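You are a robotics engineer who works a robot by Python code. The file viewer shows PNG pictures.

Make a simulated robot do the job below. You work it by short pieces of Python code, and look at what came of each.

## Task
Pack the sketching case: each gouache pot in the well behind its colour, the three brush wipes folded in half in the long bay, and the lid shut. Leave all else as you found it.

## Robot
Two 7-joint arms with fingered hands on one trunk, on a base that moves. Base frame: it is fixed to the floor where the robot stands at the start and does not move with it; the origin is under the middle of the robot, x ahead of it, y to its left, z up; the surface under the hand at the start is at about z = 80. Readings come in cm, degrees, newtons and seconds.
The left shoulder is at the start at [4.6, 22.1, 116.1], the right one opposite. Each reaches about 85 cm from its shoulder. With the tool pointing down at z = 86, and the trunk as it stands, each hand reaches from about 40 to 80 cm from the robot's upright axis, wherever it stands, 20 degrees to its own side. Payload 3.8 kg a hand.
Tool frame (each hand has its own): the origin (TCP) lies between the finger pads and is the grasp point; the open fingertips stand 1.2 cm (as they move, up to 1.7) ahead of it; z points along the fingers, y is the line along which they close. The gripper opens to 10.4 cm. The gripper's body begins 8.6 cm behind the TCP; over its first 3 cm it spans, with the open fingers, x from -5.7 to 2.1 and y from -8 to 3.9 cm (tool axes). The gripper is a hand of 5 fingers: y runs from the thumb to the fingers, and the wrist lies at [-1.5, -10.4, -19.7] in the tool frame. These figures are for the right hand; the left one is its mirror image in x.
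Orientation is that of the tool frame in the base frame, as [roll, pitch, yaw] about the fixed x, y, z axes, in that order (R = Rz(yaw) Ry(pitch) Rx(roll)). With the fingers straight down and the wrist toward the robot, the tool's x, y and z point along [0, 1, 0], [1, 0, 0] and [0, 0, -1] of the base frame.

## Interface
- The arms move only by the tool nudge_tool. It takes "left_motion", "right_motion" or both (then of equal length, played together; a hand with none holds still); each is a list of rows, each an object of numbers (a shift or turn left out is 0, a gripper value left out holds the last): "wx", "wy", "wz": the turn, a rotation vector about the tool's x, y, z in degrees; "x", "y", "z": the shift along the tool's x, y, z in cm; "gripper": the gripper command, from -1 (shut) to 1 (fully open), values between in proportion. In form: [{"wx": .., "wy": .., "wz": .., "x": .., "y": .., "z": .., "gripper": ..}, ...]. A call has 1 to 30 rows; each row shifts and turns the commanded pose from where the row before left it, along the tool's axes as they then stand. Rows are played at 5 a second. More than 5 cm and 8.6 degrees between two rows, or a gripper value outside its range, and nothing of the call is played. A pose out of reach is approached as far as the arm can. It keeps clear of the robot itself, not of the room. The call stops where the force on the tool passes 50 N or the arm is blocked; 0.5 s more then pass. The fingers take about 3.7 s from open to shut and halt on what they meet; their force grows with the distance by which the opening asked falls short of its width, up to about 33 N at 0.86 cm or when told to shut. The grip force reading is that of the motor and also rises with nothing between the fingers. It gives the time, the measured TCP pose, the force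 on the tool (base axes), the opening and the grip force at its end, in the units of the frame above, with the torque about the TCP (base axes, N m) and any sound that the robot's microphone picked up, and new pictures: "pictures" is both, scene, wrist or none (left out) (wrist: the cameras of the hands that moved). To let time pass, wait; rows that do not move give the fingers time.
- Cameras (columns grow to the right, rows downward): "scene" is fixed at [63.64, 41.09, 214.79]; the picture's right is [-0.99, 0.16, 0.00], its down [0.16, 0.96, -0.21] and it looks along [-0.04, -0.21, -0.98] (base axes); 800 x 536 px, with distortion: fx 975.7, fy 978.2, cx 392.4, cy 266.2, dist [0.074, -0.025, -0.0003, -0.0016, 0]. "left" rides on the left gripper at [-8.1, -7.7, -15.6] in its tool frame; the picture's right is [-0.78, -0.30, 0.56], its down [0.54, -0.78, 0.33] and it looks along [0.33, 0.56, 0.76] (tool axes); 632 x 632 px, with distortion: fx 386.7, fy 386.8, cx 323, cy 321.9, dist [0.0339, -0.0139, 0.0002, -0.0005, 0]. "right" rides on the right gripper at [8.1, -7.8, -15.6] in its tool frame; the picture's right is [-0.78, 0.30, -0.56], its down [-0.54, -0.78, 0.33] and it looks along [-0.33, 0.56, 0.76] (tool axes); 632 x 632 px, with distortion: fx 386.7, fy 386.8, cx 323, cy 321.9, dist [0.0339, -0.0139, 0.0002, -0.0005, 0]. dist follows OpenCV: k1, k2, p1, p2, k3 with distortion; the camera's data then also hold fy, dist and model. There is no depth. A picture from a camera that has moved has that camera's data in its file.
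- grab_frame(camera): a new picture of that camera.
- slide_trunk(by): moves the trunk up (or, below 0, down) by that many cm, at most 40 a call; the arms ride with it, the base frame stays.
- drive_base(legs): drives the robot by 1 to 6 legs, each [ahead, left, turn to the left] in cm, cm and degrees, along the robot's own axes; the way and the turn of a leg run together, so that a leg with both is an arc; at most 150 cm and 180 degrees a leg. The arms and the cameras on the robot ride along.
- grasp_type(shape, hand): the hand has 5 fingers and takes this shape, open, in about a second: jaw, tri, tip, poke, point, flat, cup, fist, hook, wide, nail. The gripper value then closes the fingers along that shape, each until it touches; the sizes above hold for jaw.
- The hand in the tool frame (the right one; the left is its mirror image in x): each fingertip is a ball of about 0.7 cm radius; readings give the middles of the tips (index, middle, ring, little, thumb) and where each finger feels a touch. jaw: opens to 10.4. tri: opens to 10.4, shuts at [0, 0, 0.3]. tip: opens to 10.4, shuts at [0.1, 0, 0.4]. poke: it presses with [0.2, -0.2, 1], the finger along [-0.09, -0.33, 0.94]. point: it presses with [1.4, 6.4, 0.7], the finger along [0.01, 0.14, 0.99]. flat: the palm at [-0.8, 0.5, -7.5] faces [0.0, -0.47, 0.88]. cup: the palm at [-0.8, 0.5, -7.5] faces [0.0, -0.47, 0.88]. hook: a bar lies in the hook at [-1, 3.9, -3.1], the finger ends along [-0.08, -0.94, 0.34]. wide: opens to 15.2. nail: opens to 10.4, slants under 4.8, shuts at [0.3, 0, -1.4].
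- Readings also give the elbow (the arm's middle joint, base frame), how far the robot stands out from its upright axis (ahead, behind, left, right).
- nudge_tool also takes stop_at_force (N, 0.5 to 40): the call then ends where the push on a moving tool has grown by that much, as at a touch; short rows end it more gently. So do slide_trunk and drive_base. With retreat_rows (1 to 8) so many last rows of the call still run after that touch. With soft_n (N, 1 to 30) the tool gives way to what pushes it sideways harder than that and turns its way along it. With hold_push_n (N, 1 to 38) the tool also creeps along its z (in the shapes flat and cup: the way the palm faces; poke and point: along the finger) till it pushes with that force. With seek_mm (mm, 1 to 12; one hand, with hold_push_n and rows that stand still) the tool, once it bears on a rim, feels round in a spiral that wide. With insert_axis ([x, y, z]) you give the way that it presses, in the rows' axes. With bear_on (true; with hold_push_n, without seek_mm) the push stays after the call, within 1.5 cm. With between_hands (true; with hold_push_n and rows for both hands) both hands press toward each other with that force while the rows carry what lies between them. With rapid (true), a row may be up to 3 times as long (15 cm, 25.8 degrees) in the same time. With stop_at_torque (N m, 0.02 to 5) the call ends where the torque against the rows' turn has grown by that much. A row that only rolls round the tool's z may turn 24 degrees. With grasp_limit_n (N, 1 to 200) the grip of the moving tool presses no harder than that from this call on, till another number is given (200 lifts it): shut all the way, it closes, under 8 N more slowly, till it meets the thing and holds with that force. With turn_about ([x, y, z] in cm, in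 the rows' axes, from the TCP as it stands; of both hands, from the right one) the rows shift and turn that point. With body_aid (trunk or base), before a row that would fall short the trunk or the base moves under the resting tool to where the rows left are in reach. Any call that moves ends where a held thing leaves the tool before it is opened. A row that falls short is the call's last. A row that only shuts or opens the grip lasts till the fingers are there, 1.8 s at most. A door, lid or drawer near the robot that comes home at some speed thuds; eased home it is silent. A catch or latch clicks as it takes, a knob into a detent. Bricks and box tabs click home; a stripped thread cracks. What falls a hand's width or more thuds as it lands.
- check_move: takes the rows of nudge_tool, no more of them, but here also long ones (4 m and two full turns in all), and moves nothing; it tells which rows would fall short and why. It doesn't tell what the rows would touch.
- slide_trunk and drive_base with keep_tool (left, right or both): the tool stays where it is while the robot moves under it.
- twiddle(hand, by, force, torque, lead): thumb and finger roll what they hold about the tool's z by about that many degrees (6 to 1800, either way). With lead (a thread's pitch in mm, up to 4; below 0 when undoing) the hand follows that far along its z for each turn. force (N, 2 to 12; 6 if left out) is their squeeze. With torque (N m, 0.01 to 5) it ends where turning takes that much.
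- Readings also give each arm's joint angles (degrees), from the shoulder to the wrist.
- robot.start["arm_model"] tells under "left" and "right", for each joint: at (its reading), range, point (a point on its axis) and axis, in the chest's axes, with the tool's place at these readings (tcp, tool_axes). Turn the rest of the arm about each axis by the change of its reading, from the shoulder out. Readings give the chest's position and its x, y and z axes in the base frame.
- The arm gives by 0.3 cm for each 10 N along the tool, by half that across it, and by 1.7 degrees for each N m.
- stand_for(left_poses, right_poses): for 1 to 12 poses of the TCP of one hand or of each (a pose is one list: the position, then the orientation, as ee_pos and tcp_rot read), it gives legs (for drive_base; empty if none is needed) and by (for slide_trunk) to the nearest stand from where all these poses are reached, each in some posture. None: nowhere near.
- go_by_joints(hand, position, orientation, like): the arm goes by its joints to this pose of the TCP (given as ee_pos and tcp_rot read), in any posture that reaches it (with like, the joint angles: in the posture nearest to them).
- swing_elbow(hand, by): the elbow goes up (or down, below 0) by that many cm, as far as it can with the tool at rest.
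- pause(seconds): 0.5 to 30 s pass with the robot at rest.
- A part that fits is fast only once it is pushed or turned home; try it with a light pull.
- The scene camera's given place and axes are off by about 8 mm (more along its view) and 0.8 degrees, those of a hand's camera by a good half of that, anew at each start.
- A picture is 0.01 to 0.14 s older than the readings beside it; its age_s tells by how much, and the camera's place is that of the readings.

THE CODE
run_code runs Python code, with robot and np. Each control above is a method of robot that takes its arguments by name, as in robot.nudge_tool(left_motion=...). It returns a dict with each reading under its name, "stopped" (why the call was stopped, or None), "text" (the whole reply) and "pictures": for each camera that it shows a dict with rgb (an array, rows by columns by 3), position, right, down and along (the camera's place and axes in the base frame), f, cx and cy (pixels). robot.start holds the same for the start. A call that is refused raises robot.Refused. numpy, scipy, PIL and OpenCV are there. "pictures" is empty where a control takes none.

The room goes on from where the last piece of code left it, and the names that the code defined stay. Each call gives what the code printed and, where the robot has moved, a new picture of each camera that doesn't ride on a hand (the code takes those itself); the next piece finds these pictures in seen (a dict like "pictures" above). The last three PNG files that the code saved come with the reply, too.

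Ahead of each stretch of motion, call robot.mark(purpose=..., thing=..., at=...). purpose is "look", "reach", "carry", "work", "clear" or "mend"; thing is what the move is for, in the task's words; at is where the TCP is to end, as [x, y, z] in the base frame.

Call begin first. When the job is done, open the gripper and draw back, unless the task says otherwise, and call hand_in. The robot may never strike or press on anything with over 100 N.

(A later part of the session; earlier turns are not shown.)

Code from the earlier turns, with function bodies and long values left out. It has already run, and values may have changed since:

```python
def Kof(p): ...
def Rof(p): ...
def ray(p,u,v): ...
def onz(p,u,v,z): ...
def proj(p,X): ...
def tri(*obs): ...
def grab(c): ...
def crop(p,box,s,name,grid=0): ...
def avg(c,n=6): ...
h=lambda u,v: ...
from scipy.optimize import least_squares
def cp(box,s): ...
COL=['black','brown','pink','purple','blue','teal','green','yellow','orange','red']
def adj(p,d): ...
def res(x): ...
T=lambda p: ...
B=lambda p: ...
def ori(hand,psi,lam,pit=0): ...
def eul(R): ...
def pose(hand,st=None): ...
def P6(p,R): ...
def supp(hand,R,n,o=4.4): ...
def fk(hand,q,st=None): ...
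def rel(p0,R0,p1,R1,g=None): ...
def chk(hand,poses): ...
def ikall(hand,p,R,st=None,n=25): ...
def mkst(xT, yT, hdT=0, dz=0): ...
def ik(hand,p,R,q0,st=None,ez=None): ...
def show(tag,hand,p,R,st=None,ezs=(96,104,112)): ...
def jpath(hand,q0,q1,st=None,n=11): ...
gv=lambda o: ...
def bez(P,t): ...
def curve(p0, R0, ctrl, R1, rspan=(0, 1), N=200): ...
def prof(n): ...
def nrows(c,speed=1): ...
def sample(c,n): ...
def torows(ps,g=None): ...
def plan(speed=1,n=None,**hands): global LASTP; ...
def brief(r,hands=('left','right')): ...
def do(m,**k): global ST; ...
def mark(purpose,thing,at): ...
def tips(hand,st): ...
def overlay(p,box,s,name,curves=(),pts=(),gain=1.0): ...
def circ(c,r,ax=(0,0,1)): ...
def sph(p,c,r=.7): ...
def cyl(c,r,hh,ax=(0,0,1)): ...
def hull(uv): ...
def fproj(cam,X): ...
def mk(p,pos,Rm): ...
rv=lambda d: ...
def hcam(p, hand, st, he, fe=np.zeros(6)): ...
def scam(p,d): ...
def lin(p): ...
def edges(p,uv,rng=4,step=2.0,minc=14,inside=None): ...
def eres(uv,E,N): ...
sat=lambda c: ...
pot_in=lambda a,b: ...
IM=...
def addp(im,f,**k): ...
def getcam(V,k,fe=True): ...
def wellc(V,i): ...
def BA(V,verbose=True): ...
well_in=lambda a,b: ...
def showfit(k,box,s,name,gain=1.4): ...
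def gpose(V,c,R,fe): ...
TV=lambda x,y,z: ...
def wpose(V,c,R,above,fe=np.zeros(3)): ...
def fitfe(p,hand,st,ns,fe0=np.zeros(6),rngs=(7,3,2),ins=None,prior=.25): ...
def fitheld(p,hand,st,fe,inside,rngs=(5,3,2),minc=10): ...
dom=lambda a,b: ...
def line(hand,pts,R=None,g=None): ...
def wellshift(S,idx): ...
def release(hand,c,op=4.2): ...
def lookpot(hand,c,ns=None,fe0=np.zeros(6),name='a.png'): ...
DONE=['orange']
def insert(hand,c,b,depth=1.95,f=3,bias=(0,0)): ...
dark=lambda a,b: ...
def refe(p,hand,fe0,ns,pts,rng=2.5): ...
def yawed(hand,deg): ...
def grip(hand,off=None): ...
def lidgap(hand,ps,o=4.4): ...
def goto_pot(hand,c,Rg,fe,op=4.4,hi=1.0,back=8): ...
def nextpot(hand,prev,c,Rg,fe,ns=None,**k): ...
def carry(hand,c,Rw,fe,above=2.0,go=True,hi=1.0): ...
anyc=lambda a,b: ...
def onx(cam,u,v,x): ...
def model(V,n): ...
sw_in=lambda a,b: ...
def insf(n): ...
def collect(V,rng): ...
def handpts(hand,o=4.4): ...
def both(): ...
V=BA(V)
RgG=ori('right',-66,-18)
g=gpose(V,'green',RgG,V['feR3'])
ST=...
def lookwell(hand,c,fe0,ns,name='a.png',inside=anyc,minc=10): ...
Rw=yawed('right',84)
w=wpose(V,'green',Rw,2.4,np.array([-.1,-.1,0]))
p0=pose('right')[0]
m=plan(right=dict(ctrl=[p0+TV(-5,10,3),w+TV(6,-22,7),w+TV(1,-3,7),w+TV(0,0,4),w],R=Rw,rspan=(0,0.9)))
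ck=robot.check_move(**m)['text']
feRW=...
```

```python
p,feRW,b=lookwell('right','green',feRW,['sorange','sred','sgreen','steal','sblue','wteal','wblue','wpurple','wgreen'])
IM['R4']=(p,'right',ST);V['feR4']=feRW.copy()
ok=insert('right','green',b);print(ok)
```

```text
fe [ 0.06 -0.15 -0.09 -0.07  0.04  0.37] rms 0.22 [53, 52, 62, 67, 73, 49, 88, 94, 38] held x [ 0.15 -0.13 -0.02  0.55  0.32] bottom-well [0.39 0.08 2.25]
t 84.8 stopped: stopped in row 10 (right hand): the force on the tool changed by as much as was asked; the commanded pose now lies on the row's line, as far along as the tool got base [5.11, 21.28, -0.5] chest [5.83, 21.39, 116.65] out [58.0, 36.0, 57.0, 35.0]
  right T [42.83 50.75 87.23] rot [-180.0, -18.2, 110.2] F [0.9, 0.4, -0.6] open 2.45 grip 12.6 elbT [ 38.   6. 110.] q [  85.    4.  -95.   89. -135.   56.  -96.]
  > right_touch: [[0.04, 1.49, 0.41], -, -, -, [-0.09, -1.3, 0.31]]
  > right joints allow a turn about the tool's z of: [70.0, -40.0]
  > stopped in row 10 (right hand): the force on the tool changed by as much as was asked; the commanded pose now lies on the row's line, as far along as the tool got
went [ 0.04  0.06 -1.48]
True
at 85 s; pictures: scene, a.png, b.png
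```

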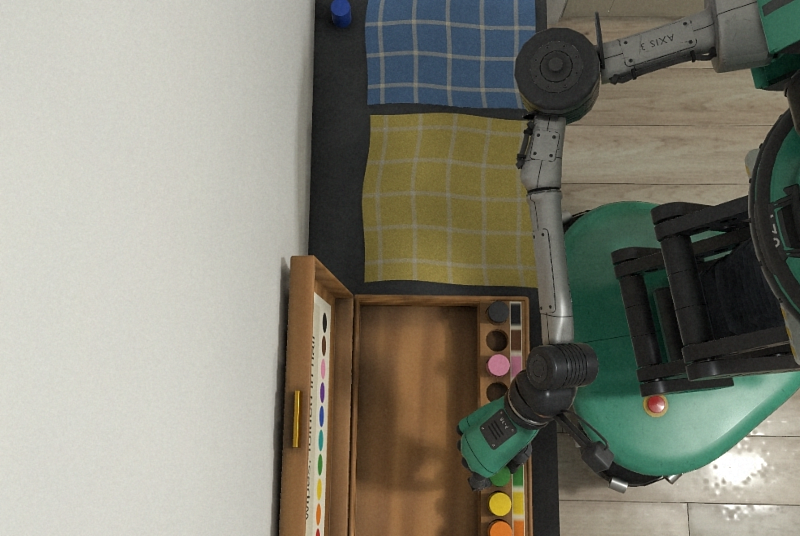

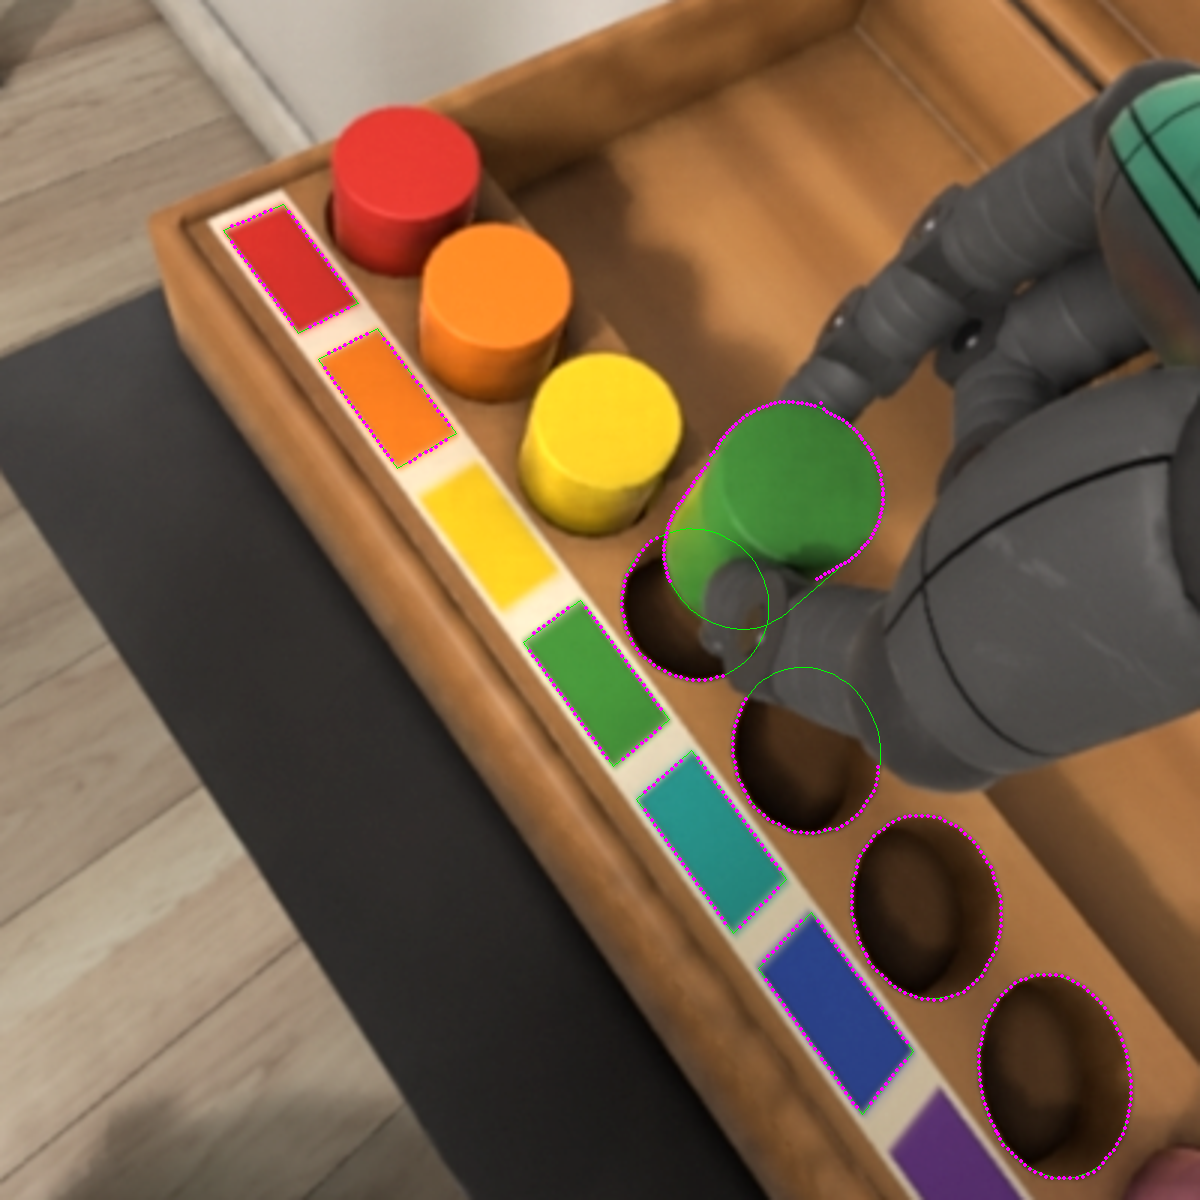

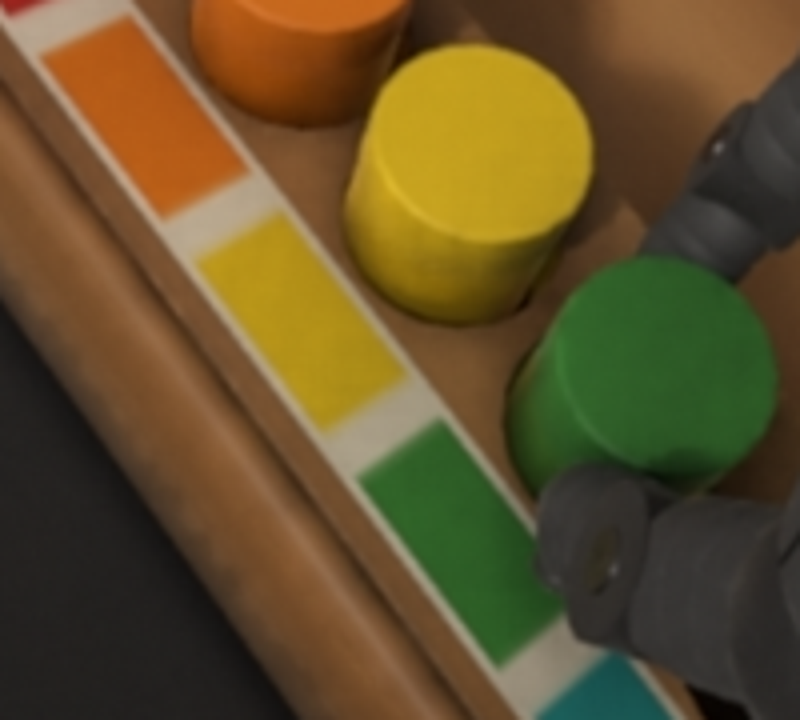

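```python
DONE.append('green')
p,feR,off=nextpot('right','green','teal',ori('right',-60,-18),np.array([-.08,-.15,-.07,0,0,0]),ns=['pteal','pblue'],hi=1.0,back=10)
```

```text
wall gap 1.65 lid gap 11.1 [[42.8, 50.8, 87.2], [42.8, 50.7, 88.8], [43.1, 49.2, 91.3], [43.8, 45.2, 92.9], [61.9, -21.9, 90.4], [63.8, -24.9, 88.0], [64.4, -25.5, 85.1], [64.5, -25.5, 83.5]]
t 86.3 stopped: None base [5.11, 21.28, -0.5] chest [5.83, 21.39, 116.65] out [58.0, 36.0, 57.0, 35.0]
  right T [42.84 50.75 87.22] rot [-180.0, -18.2, 110.2] F [1.2, 0.3, -0.4] open 4.25 grip 0.1 elbT [ 38.   6. 110.] q [  85.    4.  -95.   89. -135.   56.  -96.]
  > left_mean force: [0.24, -0.1, -0.08]
  > right_mean force: [0.89, 0.32, -0.15]
  > right joints allow a turn about the tool's z of: [70.0, -40.0]
wall gap 1.65 lid gap 11.1 [[42.8, 50.7, 87.2], [42.9, 50.7, 88.8], [43.1, 49.2, 91.3], [43.8, 45.2, 92.9], [61.9, -21.9, 90.4], [63.8, -24.9, 88.0], [64.4, -25.5, 85.1], [64.5, -25.5, 83.5]]
t 91.2 stopped: None base [5.11, 21.28, -0.5] chest [5.8, 21.37, 116.69] out [58.0, 36.0, 57.0, 63.0]
  right T [ 64.47 -25.62  83.46] rot [-179.9, -18.3, 20.5] F [-0.2, 1.4, 0.0] open 4.38 grip 0.1 elbT [ 22. -26. 114.] q [  81.   79.  -95.   84. -133.   50.  -76.]
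  > right joints allow a turn about the tool's z of: [80.0, -40.0]
fe [-0.24 -0.18  0.01 -0.47  0.23 -0.09] rms 0.30 pot - pinch: T [0.18 0.15 0.03] tool [ 0.23 -0.04  0.04]
at 91 s; pictures: scene, a.png
```

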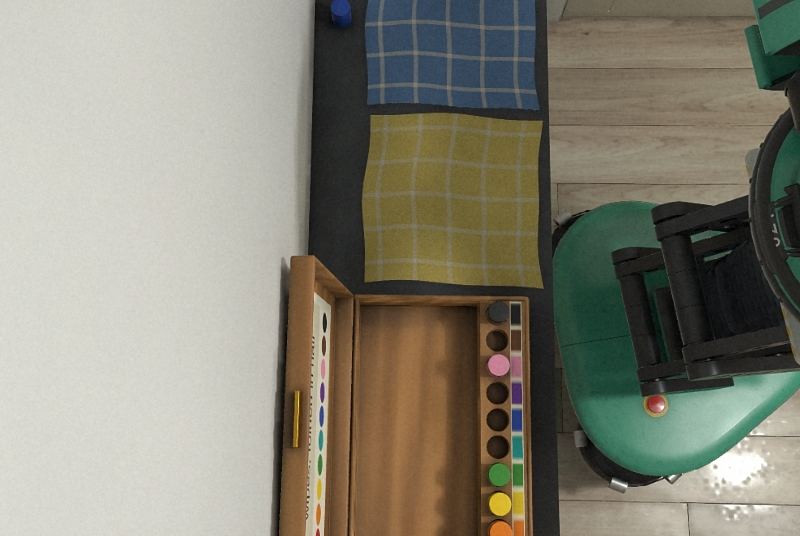

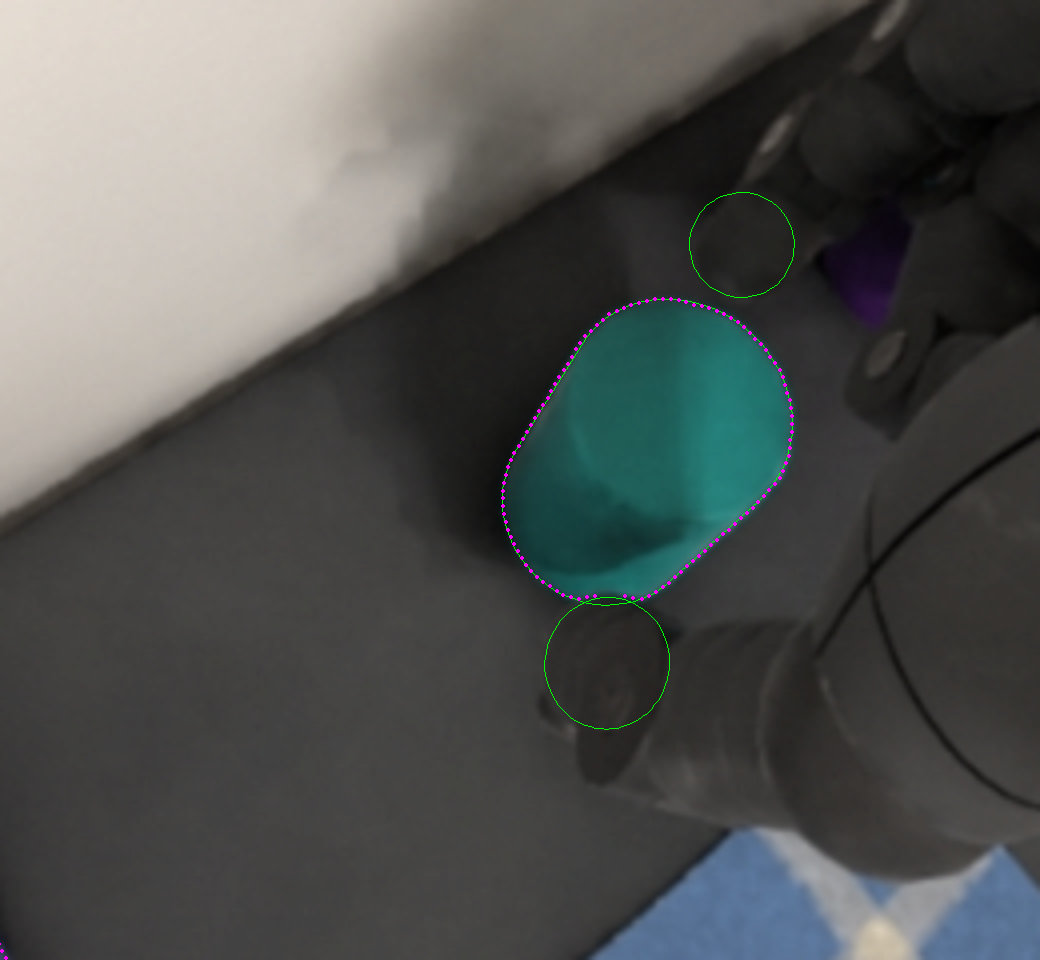

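```python
def carryR(c,turn,fe,above=2.4):
    Rw=yawed('right',turn);w=wpose(V,c,Rw,above,fe);p0=pose('right')[0]
    m=plan(right=dict(ctrl=[p0+TV(0,0,8),p0+TV(-3,0,14),w+TV(6,-18,6),w+TV(0,0,7),w+TV(0,0,4),w],R=Rw,rspan=(0.06,0.9)))
    P=[T(p).round(1).tolist() for p,R in LASTP['right']];print(P[:5],P[-4:],lidgap('right',LASTP['right']))
    ck=robot.check_move(**m)['text']
    if not ck.startswith('every'): print(ck);return False
    mark('carry',c+' gouache pot',w);do(m);return ST['stopped'] is None
if grip('right',off) and carryR('teal',88,feRW[:3]+TV(0.1,-0.05,0)):
    p,feRW,b=lookwell('right','teal',feRW,['sorange','sgreen','steal','sblue','spurple','wteal','wblue','wpurple'])
```

```text
t 93.0 stopped: None base [5.11, 21.28, -0.5] chest [5.81, 21.37, 116.69] out [58.0, 36.0, 57.0, 63.0]
  right T [ 64.62 -25.47  83.48] rot [-179.9, -18.3, 20.4] F [-0.2, 1.3, 0.0] open 2.25 grip 12.0 elbT [ 22. -25. 114.] q [  81.   78.  -95.   84. -133.   50.  -76.]
  > left_mean force: [0.17, -0.02, 0.03]
  > right_mean force: [-0.07, 1.18, 0.13]
  > right_touch: [[-0.03, 1.53, 0.38], -, -, -, [0.02, -1.3, 0.33]]
  > right joints allow a turn about the tool's z of: [80.0, -40.0]
[[64.6, -25.5, 83.5], [64.6, -25.4, 85.0], [64.1, -24.6, 87.9], [62.8, -21.5, 90.6], [61.5, -17.6, 92.2]] [[44.7, 41.1, 95.8], [43.5, 45.2, 94.8], [42.9, 47.2, 92.6], [42.8, 47.3, 91.1]] 9.8
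t 97.7 stopped: None base [5.11, 21.28, -0.5] chest [5.82, 21.39, 116.75] out [58.0, 36.0, 57.0, 35.0]
  right T [42.89 47.33 90.85] rot [-179.9, -18.4, 108.3] F [0.7, 0.1, -1.0] open 2.25 grip 12.4 elbT [ 39.   3. 111.] q [  88.   11.  -93.   99. -132.   61.  -95.]
  > right_touch: [[0.06, 1.59, 0.4], -, -, -, [-0.04, -1.3, 0.28]]
  > right joints allow a turn about the tool's z of: [100.0, -40.0]
fe [ 0.04 -0.1  -0.06  0.01 -0.01  0.4 ] rms 0.26 [46, 58, 62, 66, 72, 28, 41, 87] held x [ 0.15 -0.04 -0.05  0.07  0.61] bottom-well [0.02 0.18 2.1 ]
at 98 s; pictures: scene, a.png
```

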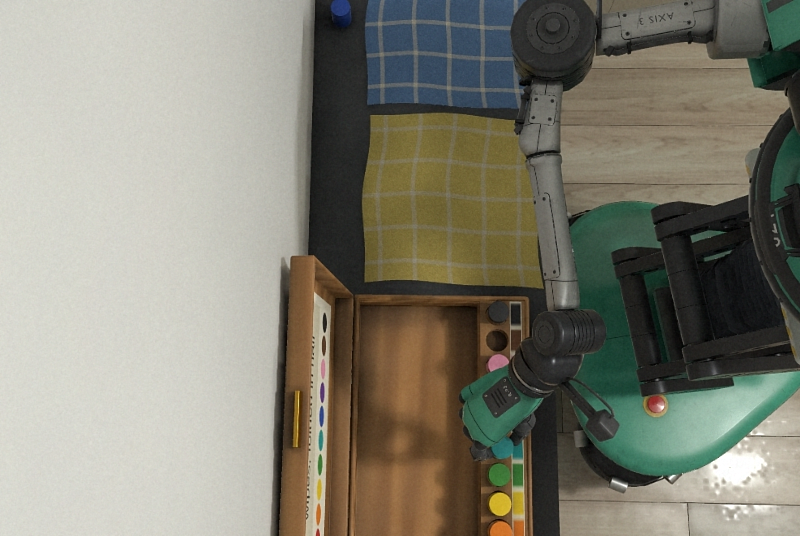

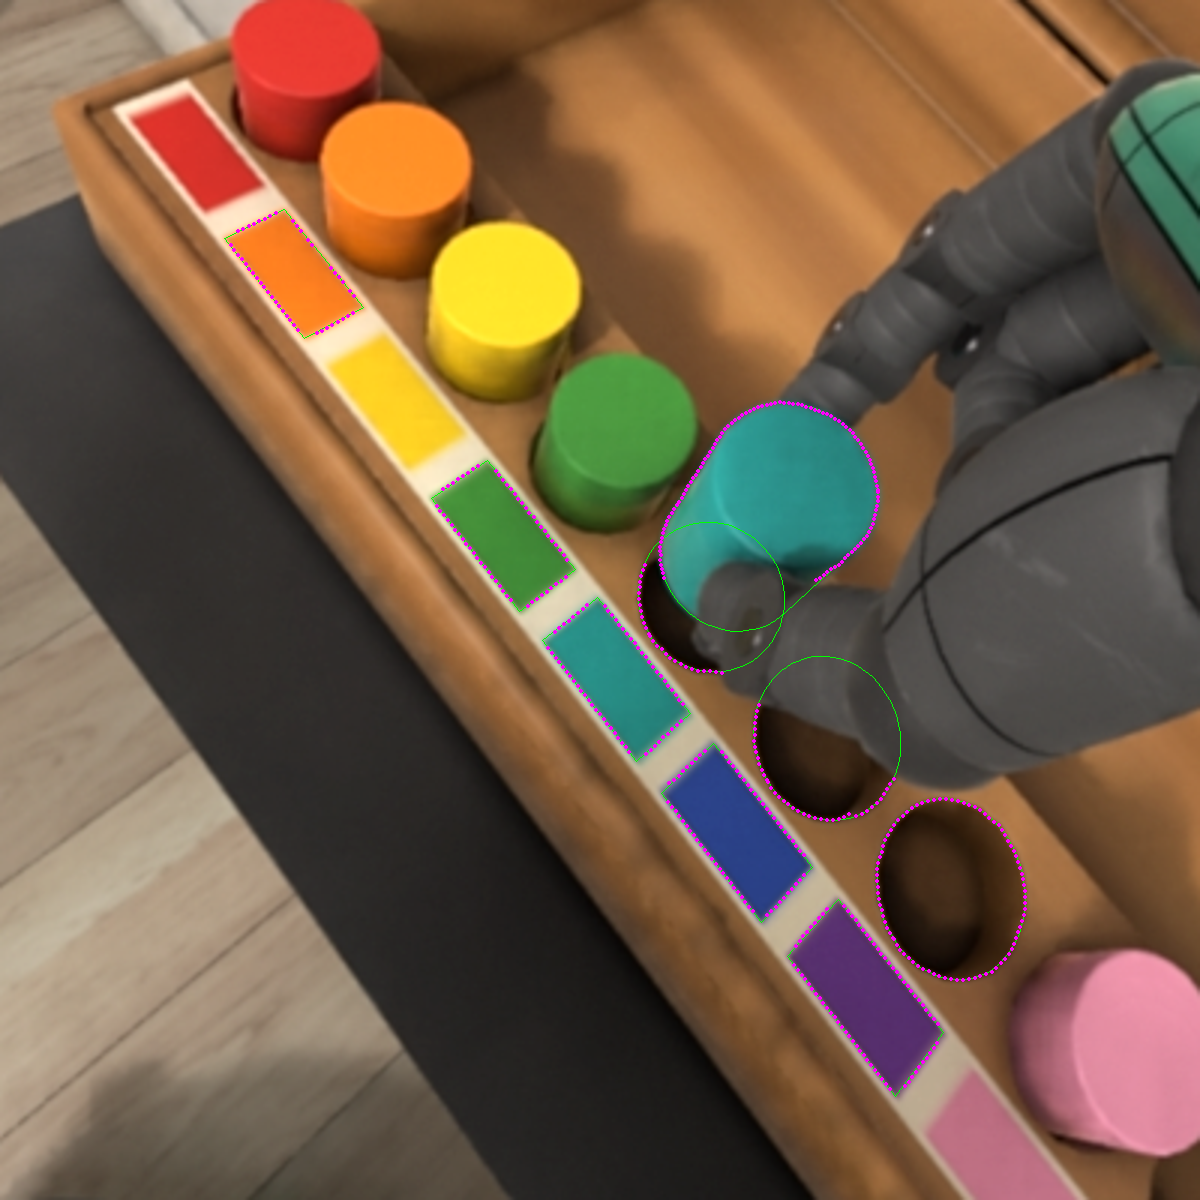

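```python
ok=insert('right','teal',b);print(ok)
if ok:
    DONE.append('teal')
    p,feR,off=nextpot('right','teal','blue',ori('right',-60,-18),np.array([-.2,-.17,-.03,0,0,0]),hi=1.0,back=10)
```

```text
t 100.4 stopped: stopped in row 10 (right hand): the force on the tool changed by as much as was asked; the commanded pose now lies on the row's line, as far along as the tool got base [5.11, 21.28, -0.5] chest [5.79, 21.4, 116.74] out [58.0, 36.0, 57.0, 35.0]
  right T [42.96 47.18 87.17] rot [-179.9, -18.4, 108.2] F [0.8, 0.1, 0.4] open 2.25 grip 12.0 elbT [ 38.   3. 110.] q [  85.   11.  -96.   97. -137.   58.  -93.]
  > right_touch: [[0.06, 1.55, 0.44], -, -, -, [-0.11, -1.36, 0.35]]
  > right joints allow a turn about the tool's z of: [100.0, -40.0]
  > stopped in row 10 (right hand): the force on the tool changed by as much as was asked; the commanded pose now lies on the row's line, as far along as the tool got
went [ 0.09  0.03 -1.58]
True
wall gap 1.3 lid gap 10.6 [[43.0, 47.2, 87.2], [43.0, 47.1, 88.7], [43.2, 45.8, 91.4], [44.1, 41.8, 93.1], [62.1, -12.2, 90.5], [64.1, -15.0, 88.0], [64.8, -15.5, 85.0], [64.8, -15.5, 83.5]]
t 102.1 stopped: None base [5.11, 21.28, -0.5] chest [5.81, 21.41, 116.74] out [58.0, 36.0, 57.0, 35.0]
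  right T [42.88 47.19 87.15] rot [-179.9, -18.4, 108.2] F [0.7, 0.3, -0.4] open 4.1 grip 0.1 elbT [ 38.   3. 110.] q [  85.   11.  -96.   97. -137.   58.  -93.]
  > left_mean force: [0.14, -0.13, -0.06]
  > right_mean force: [0.85, 0.12, -0.04]
  > right joints allow a turn about the tool's z of: [100.0, -40.0]
wall gap 1.3 lid gap 10.6 [[42.9, 47.2, 87.2], [42.9, 47.1, 88.7], [43.2, 45.8, 91.4], [44.0, 41.8, 93.1], [62.0, -12.2, 90.5], [64.1, -15.0, 88.0], [64.8, -15.5, 85.0], [64.8, -15.5, 83.5]]
t 106.5 stopped: None base [5.11, 21.28, -0.5] chest [5.8, 21.39, 116.71] out [58.0, 36.0, 57.0, 55.0]
  right T [ 65.05 -15.55  83.85] rot [179.7, -18.1, 20.6] F [-0.3, 0.6, 0.0] open 4.25 grip 0.0 elbT [ 25. -24. 113.] q [  80.   72.  -92.   93. -140.   63.  -65.]
  > right joints allow a turn about the tool's z of: [100.0, -60.0]
fe [-0.12 -0.23 -0.03  0.05  0.06 -0.  ] rms 0.33 pot - pinch: T [-0.28  0.05 -0.33] tool [-0.31 -0.19  0.25]
at 106 s; pictures: scene, b.png, a.png
```

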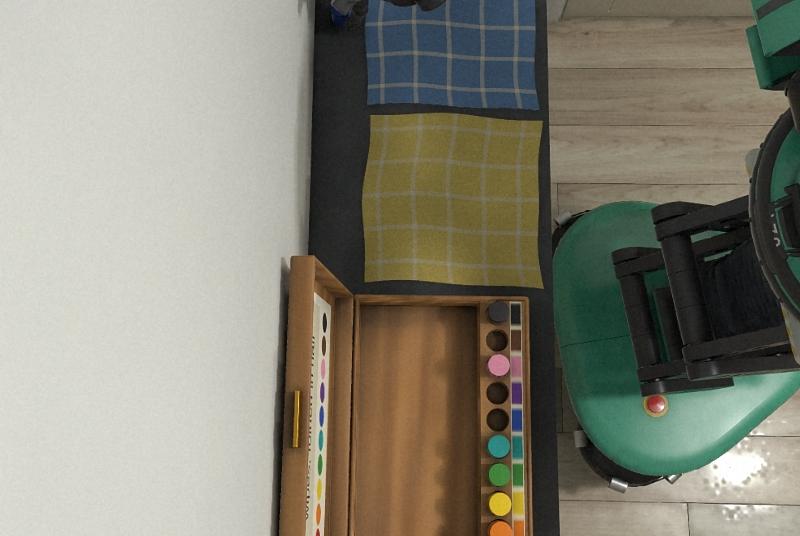

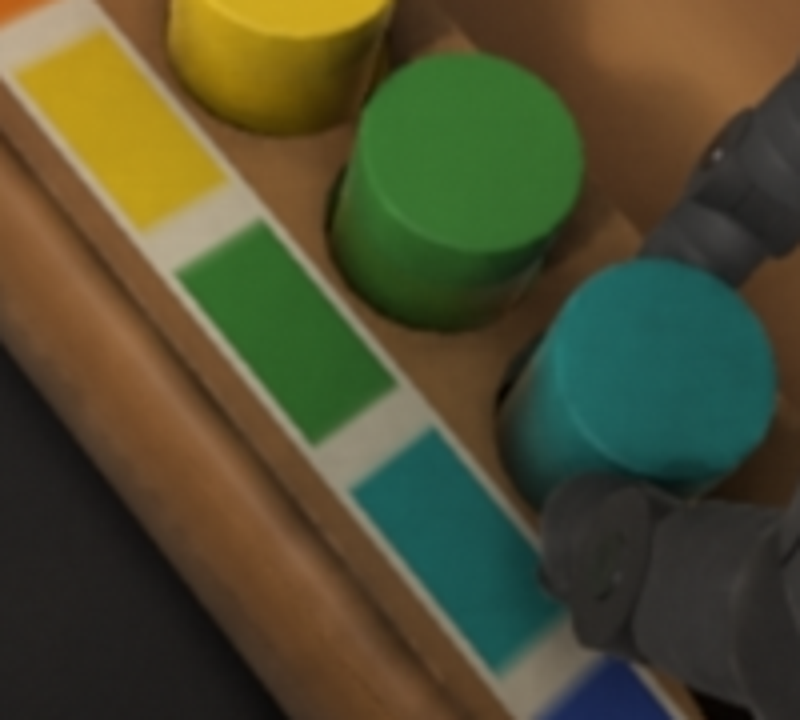

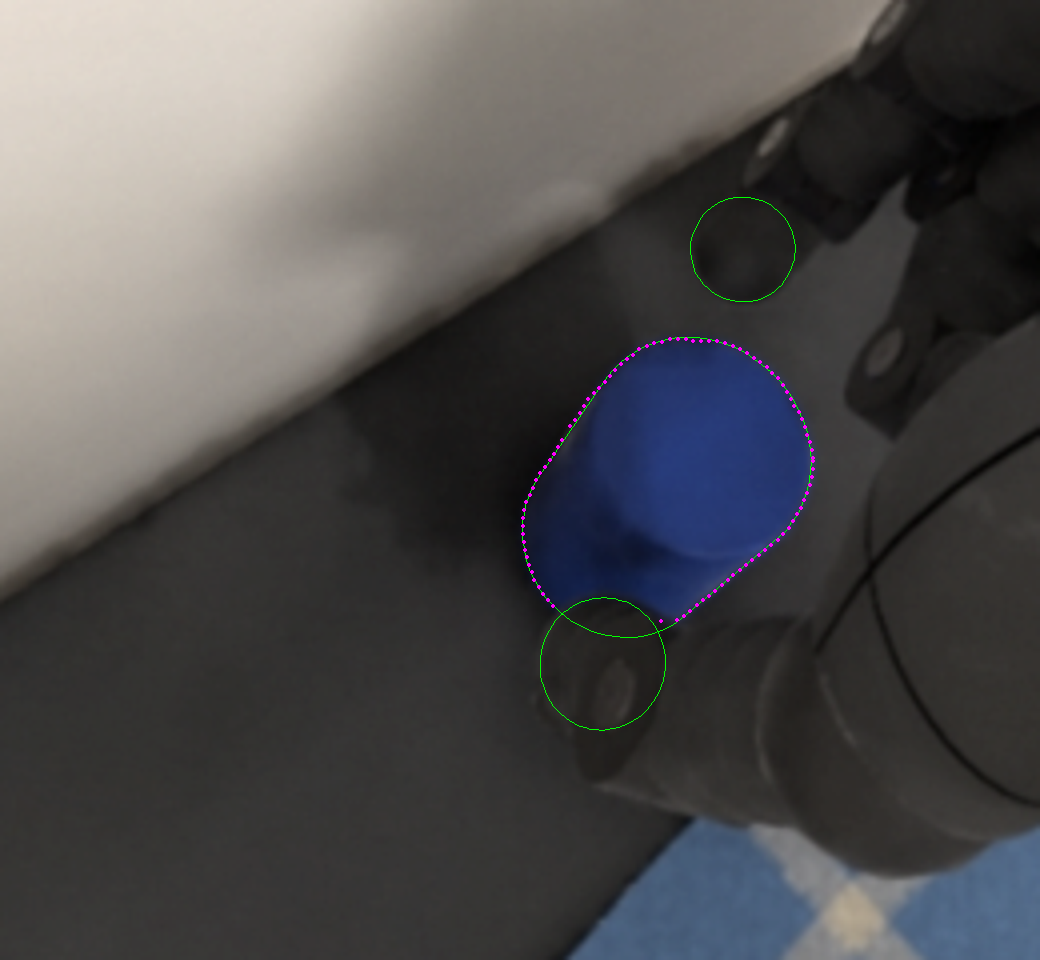

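```python
if grip('right',off*1.1) and carryR('blue',86,feRW[:3]+TV(0.1,0,0.05)):
    p,feRW,b=lookwell('right','blue',feRW,['sgreen','steal','sblue','spurple','wblue','wpurple'])
```

```text
t 108.2 stopped: None base [5.11, 21.28, -0.5] chest [5.82, 21.39, 116.71] out [58.0, 36.0, 57.0, 55.0]
  right T [ 64.8  -15.48  83.54] rot [179.7, -18.0, 20.6] F [0.3, 1.2, -0.1] open 2.3 grip 11.9 elbT [ 25. -24. 112.] q [  79.   72.  -92.   93. -140.   63.  -65.]
  > left_mean force: [0.16, -0.11, -0.04]
  > right_mean force: [0.26, 1.12, 0.11]
  > right_touch: [[-0.03, 1.34, 0.39], -, -, -, [0.1, -1.57, 0.18]]
  > right joints allow a turn about the tool's z of: [100.0, -60.0]
[[64.8, -15.5, 83.5], [64.7, -15.5, 85.1], [64.2, -14.8, 88.0], [62.7, -11.9, 91.0], [61.1, -8.2, 92.7]] [[44.9, 37.5, 95.8], [43.5, 41.6, 94.8], [42.9, 43.6, 92.6], [42.8, 43.7, 91.0]] 9.9
t 112.2 stopped: None base [5.11, 21.28, -0.5] chest [5.82, 21.39, 116.75] out [58.0, 36.0, 57.0, 35.0]
  right T [42.73 43.64 91.02] rot [179.9, -18.1, 106.6] F [0.7, 0.4, -0.5] open 2.25 grip 12.0 elbT [ 39.  -1. 112.] q [  88.   18.  -93.  106. -134.   63.  -92.]
  > right_touch: [[0.0, 1.4, 0.42], -, -, -, [0.11, -1.46, 0.23]]
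  > right joints allow a turn about the tool's z of: [140.0, -40.0]
fe [ 0.05 -0.11 -0.12 -0.12 -0.01  0.34] rms 0.29 [55, 58, 61, 65, 26, 33] held x [ 0.06 -0.08 -0.   -0.14  0.15] bottom-well [-0.2  -0.15  2.26]
at 112 s; pictures: scene, a.png
```

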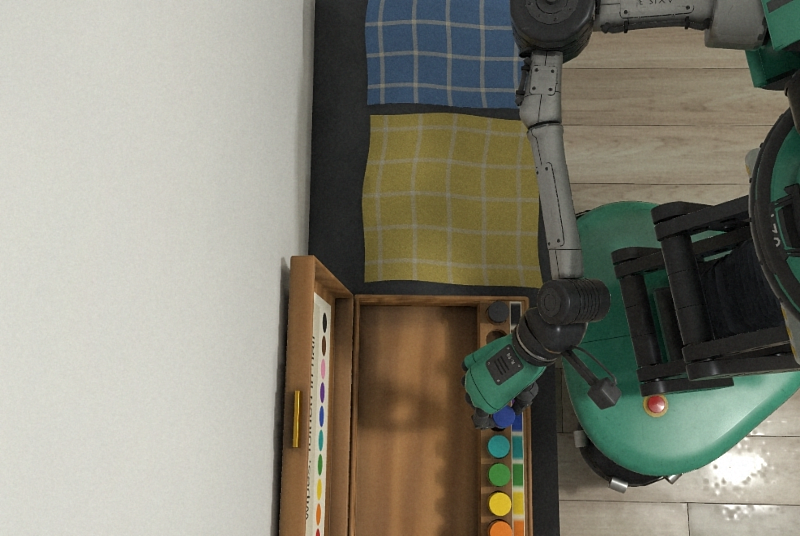

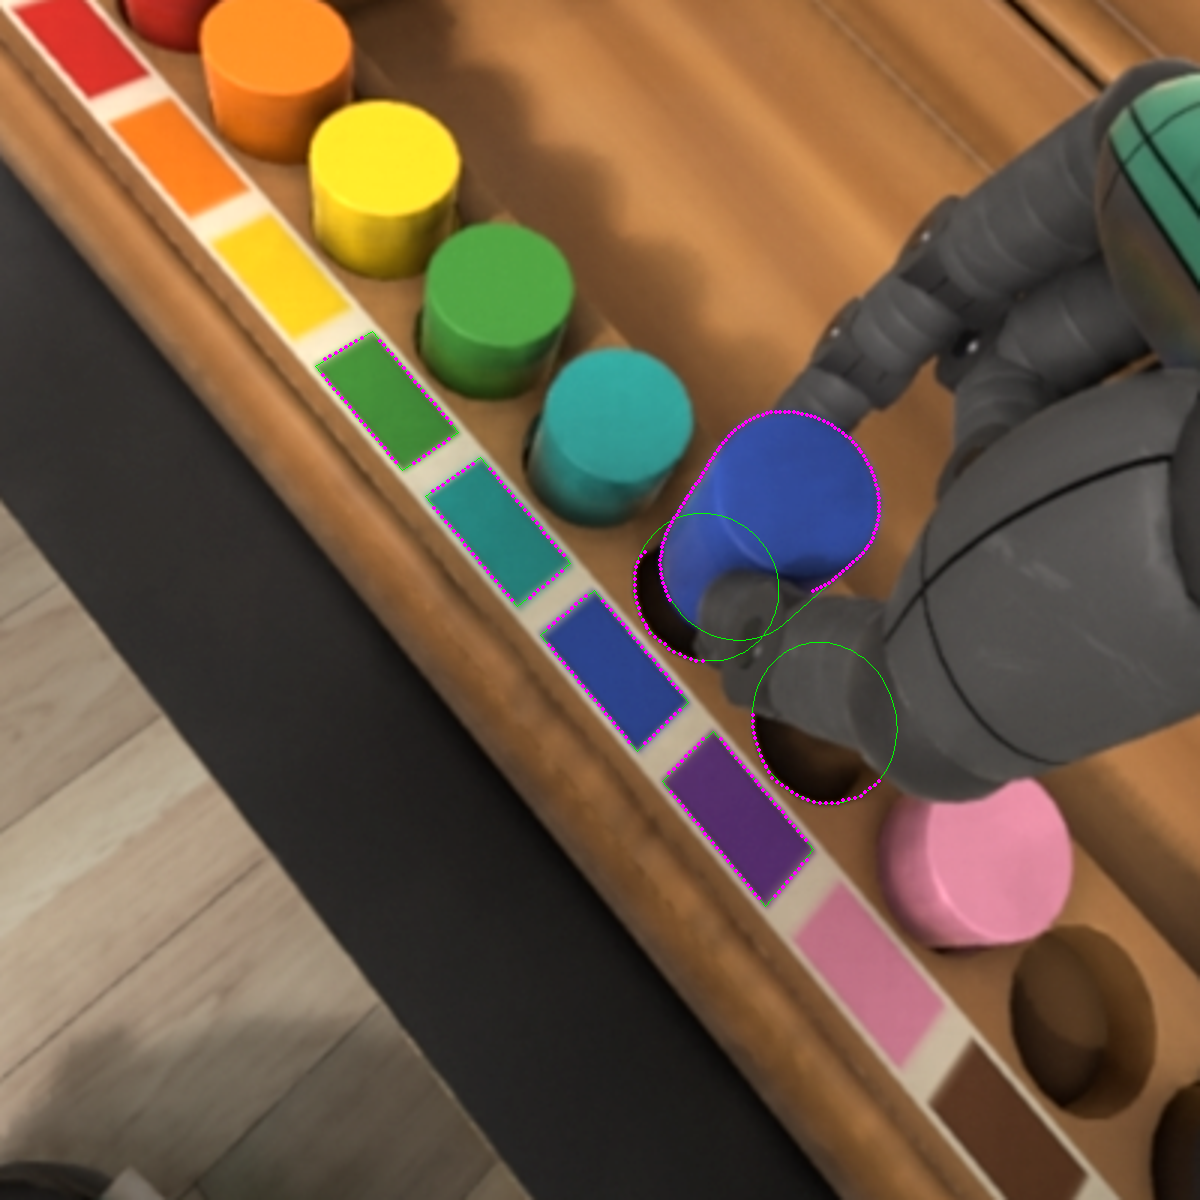

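```python
ok=insert('right','blue',b,bias=(-0.04,-0.02));print(ok)
if ok:
    DONE.append('blue')
    p,feR,off=nextpot('right','blue','purple',ori('right',-60,-18),np.array([-.17,-.17,-.02,0,0,0]),hi=1.0,back=10)
```

```text
t 115.0 stopped: stopped in row 10 (right hand): the force on the tool changed by as much as was asked; the commanded pose now lies on the row's line, as far along as the tool got base [5.11, 21.28, -0.5] chest [5.79, 21.4, 116.75] out [58.0, 36.0, 57.0, 35.0]
  right T [42.9 43.8 87.2] rot [179.8, -18.1, 106.6] F [1.3, 0.5, 1.1] open 2.27 grip 11.9 elbT [ 38.  -0. 110.] q [  85.   17.  -96.  104. -139.   59.  -91.]
  > right_touch: [[0.01, 1.27, 0.37], -, -, -, [0.09, -1.47, 0.28]]
  > right joints allow a turn about the tool's z of: [130.0, -40.0]
  > stopped in row 10 (right hand): the force on the tool changed by as much as was asked; the commanded pose now lies on the row's line, as far along as the tool got
went [ 0.    0.03 -1.56]
True
wall gap 1.51 lid gap 12.2 [[42.9, 43.8, 87.2], [42.9, 43.7, 88.8], [43.2, 42.1, 91.4], [43.9, 37.9, 93.0], [61.9, -28.1, 90.5], [63.9, -31.4, 88.1], [64.6, -32.1, 85.1], [64.6, -32.1, 83.5]]
t 116.7 stopped: None base [5.11, 21.28, -0.5] chest [5.81, 21.41, 116.75] out [58.0, 36.0, 57.0, 35.0]
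  right T [42.9  43.8  87.15] rot [179.9, -18.1, 106.5] F [1.1, 0.3, -0.5] open 4.2 grip 0.1 elbT [ 38.  -0. 110.] q [  85.   17.  -96.  104. -139.   59.  -91.]
  > left_mean force: [0.21, -0.16, 0.02]
  > right_mean force: [1.06, 0.28, 0.25]
  > right joints allow a turn about the tool's z of: [130.0, -40.0]
wall gap 1.51 lid gap 12.2 [[42.9, 43.8, 87.2], [42.9, 43.7, 88.8], [43.2, 42.1, 91.4], [43.9, 37.9, 93.0], [61.9, -28.1, 90.5], [63.9, -31.4, 88.1], [64.6, -32.1, 85.1], [64.6, -32.1, 83.5]]
t 121.4 stopped: None base [5.11, 21.28, -0.5] chest [5.77, 21.36, 116.84] out [58.0, 36.0, 57.0, 70.0]
  right T [ 64.89 -32.1   83.56] rot [-179.9, -18.1, 20.4] F [-0.1, 1.3, 0.1] open 4.3 grip 0.1 elbT [ 22. -25. 114.] q [  81.   79.  -95.   72. -125.   42.  -88.]
  > right joints allow a turn about the tool's z of: [70.0, -30.0]
fe [-0.27 -0.16 -0.05  0.08  0.02  0.  ] rms 0.30 pot - pinch: T [-0.15  0.03 -0.06] tool [-0.13 -0.1   0.03]
at 121 s; pictures: scene, b.png, a.png
```

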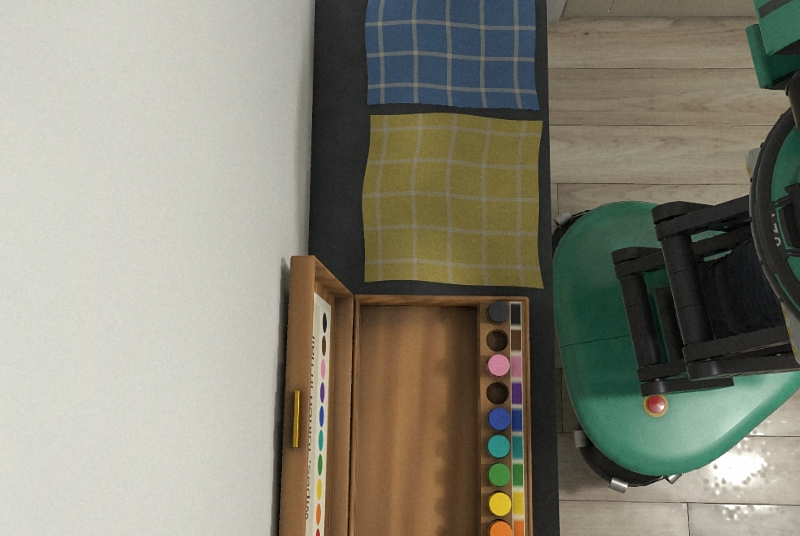

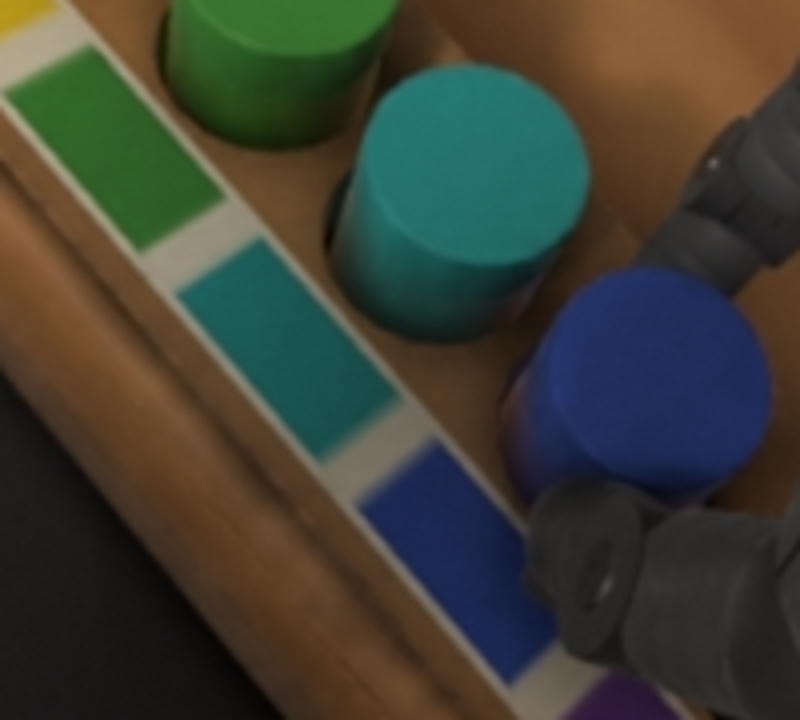

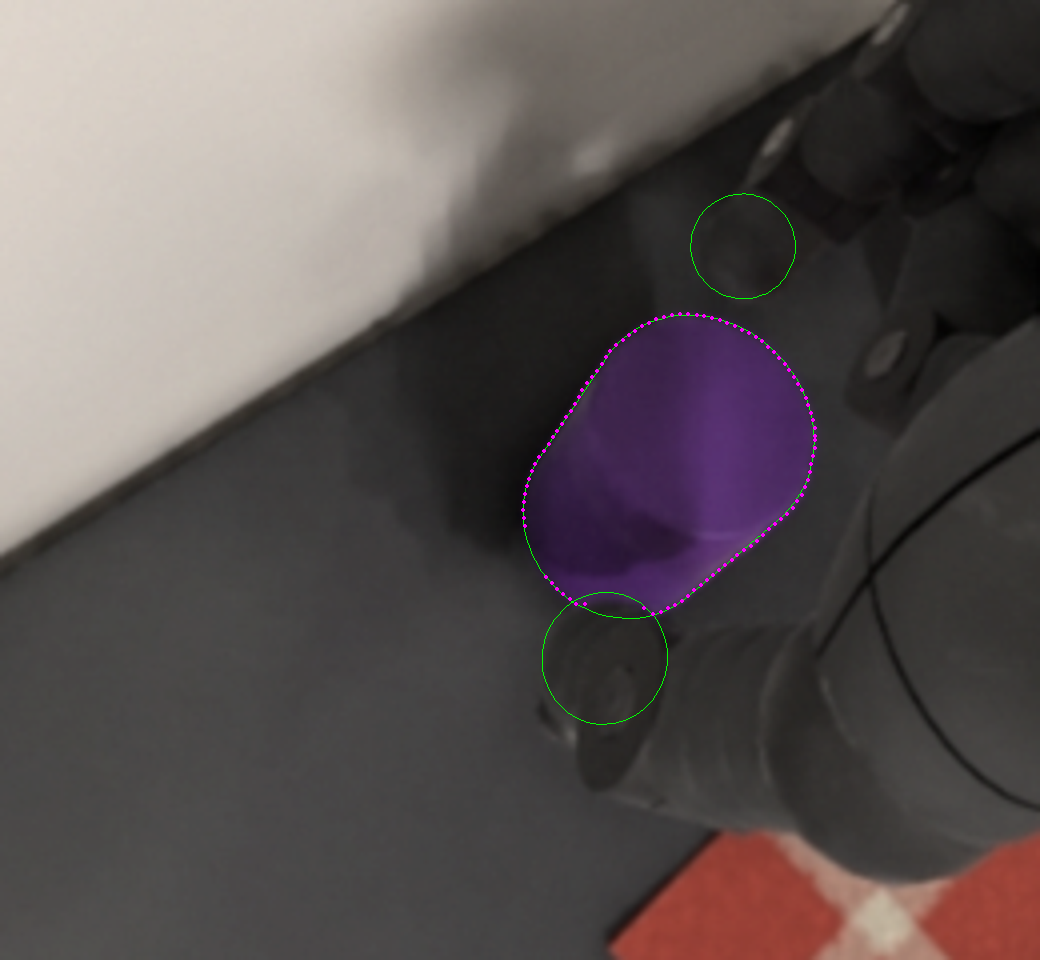

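```python
if grip('right') and carryR('purple',76,feRW[:3]+TV(0.0,0,0.05)):
    p,feRW,b=lookwell('right','purple',feRW,['sgreen','steal','sblue','spurple','spink','sbrown','wpurple','wbrown'])
```

```text
t 122.9 stopped: None base [5.11, 21.28, -0.5] chest [5.78, 21.37, 116.84] out [58.0, 36.0, 57.0, 70.0]
  right T [ 64.91 -32.1   83.5 ] rot [-180.0, -18.0, 20.5] F [-0.5, 1.3, -0.1] open 2.35 grip 12.2 elbT [ 22. -25. 114.] q [  81.   78.  -95.   72. -125.   42.  -88.]
  > left_mean force: [0.13, -0.07, -0.04]
  > right_mean force: [-0.41, 1.17, 0.11]
  > right_touch: [[-0.1, 1.1, 0.37], -, -, -, [-0.09, -1.62, 0.28]]
  > right joints allow a turn about the tool's z of: [70.0, -30.0]
[[64.9, -32.1, 83.5], [64.9, -32.1, 85.0], [64.4, -31.2, 87.9], [63.1, -28.1, 90.6], [61.8, -24.3, 92.2]] [[44.7, 34.1, 95.8], [43.5, 38.1, 94.7], [42.9, 40.1, 92.6], [42.9, 40.2, 91.1]] 11.7
t 127.6 stopped: None base [5.11, 21.28, -0.5] chest [5.83, 21.35, 116.75] out [58.0, 36.0, 57.0, 35.0]
  right T [42.79 40.22 91.11] rot [179.9, -17.9, 96.6] F [0.7, 0.0, -0.2] open 2.2 grip 12.2 elbT [ 38.  -3. 112.] q [  88.   22.  -93.  113. -139.   71.  -81.]
  > right_touch: [[-0.14, 1.19, 0.31], -, -, -, [-0.11, -1.61, 0.27]]
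  > right joints allow a turn about the tool's z of: [290.0, -50.0]
fe [ 0.1  -0.09 -0.07 -0.19  0.12  0.33] rms 0.38 [58, 59, 60, 61, 18, 66, 31, 52] held x [ 0.13 -0.19 -0.01  0.05 -0.1 ] bottom-well [-0.14 -0.22  2.44]
at 128 s; pictures: scene, a.png
```

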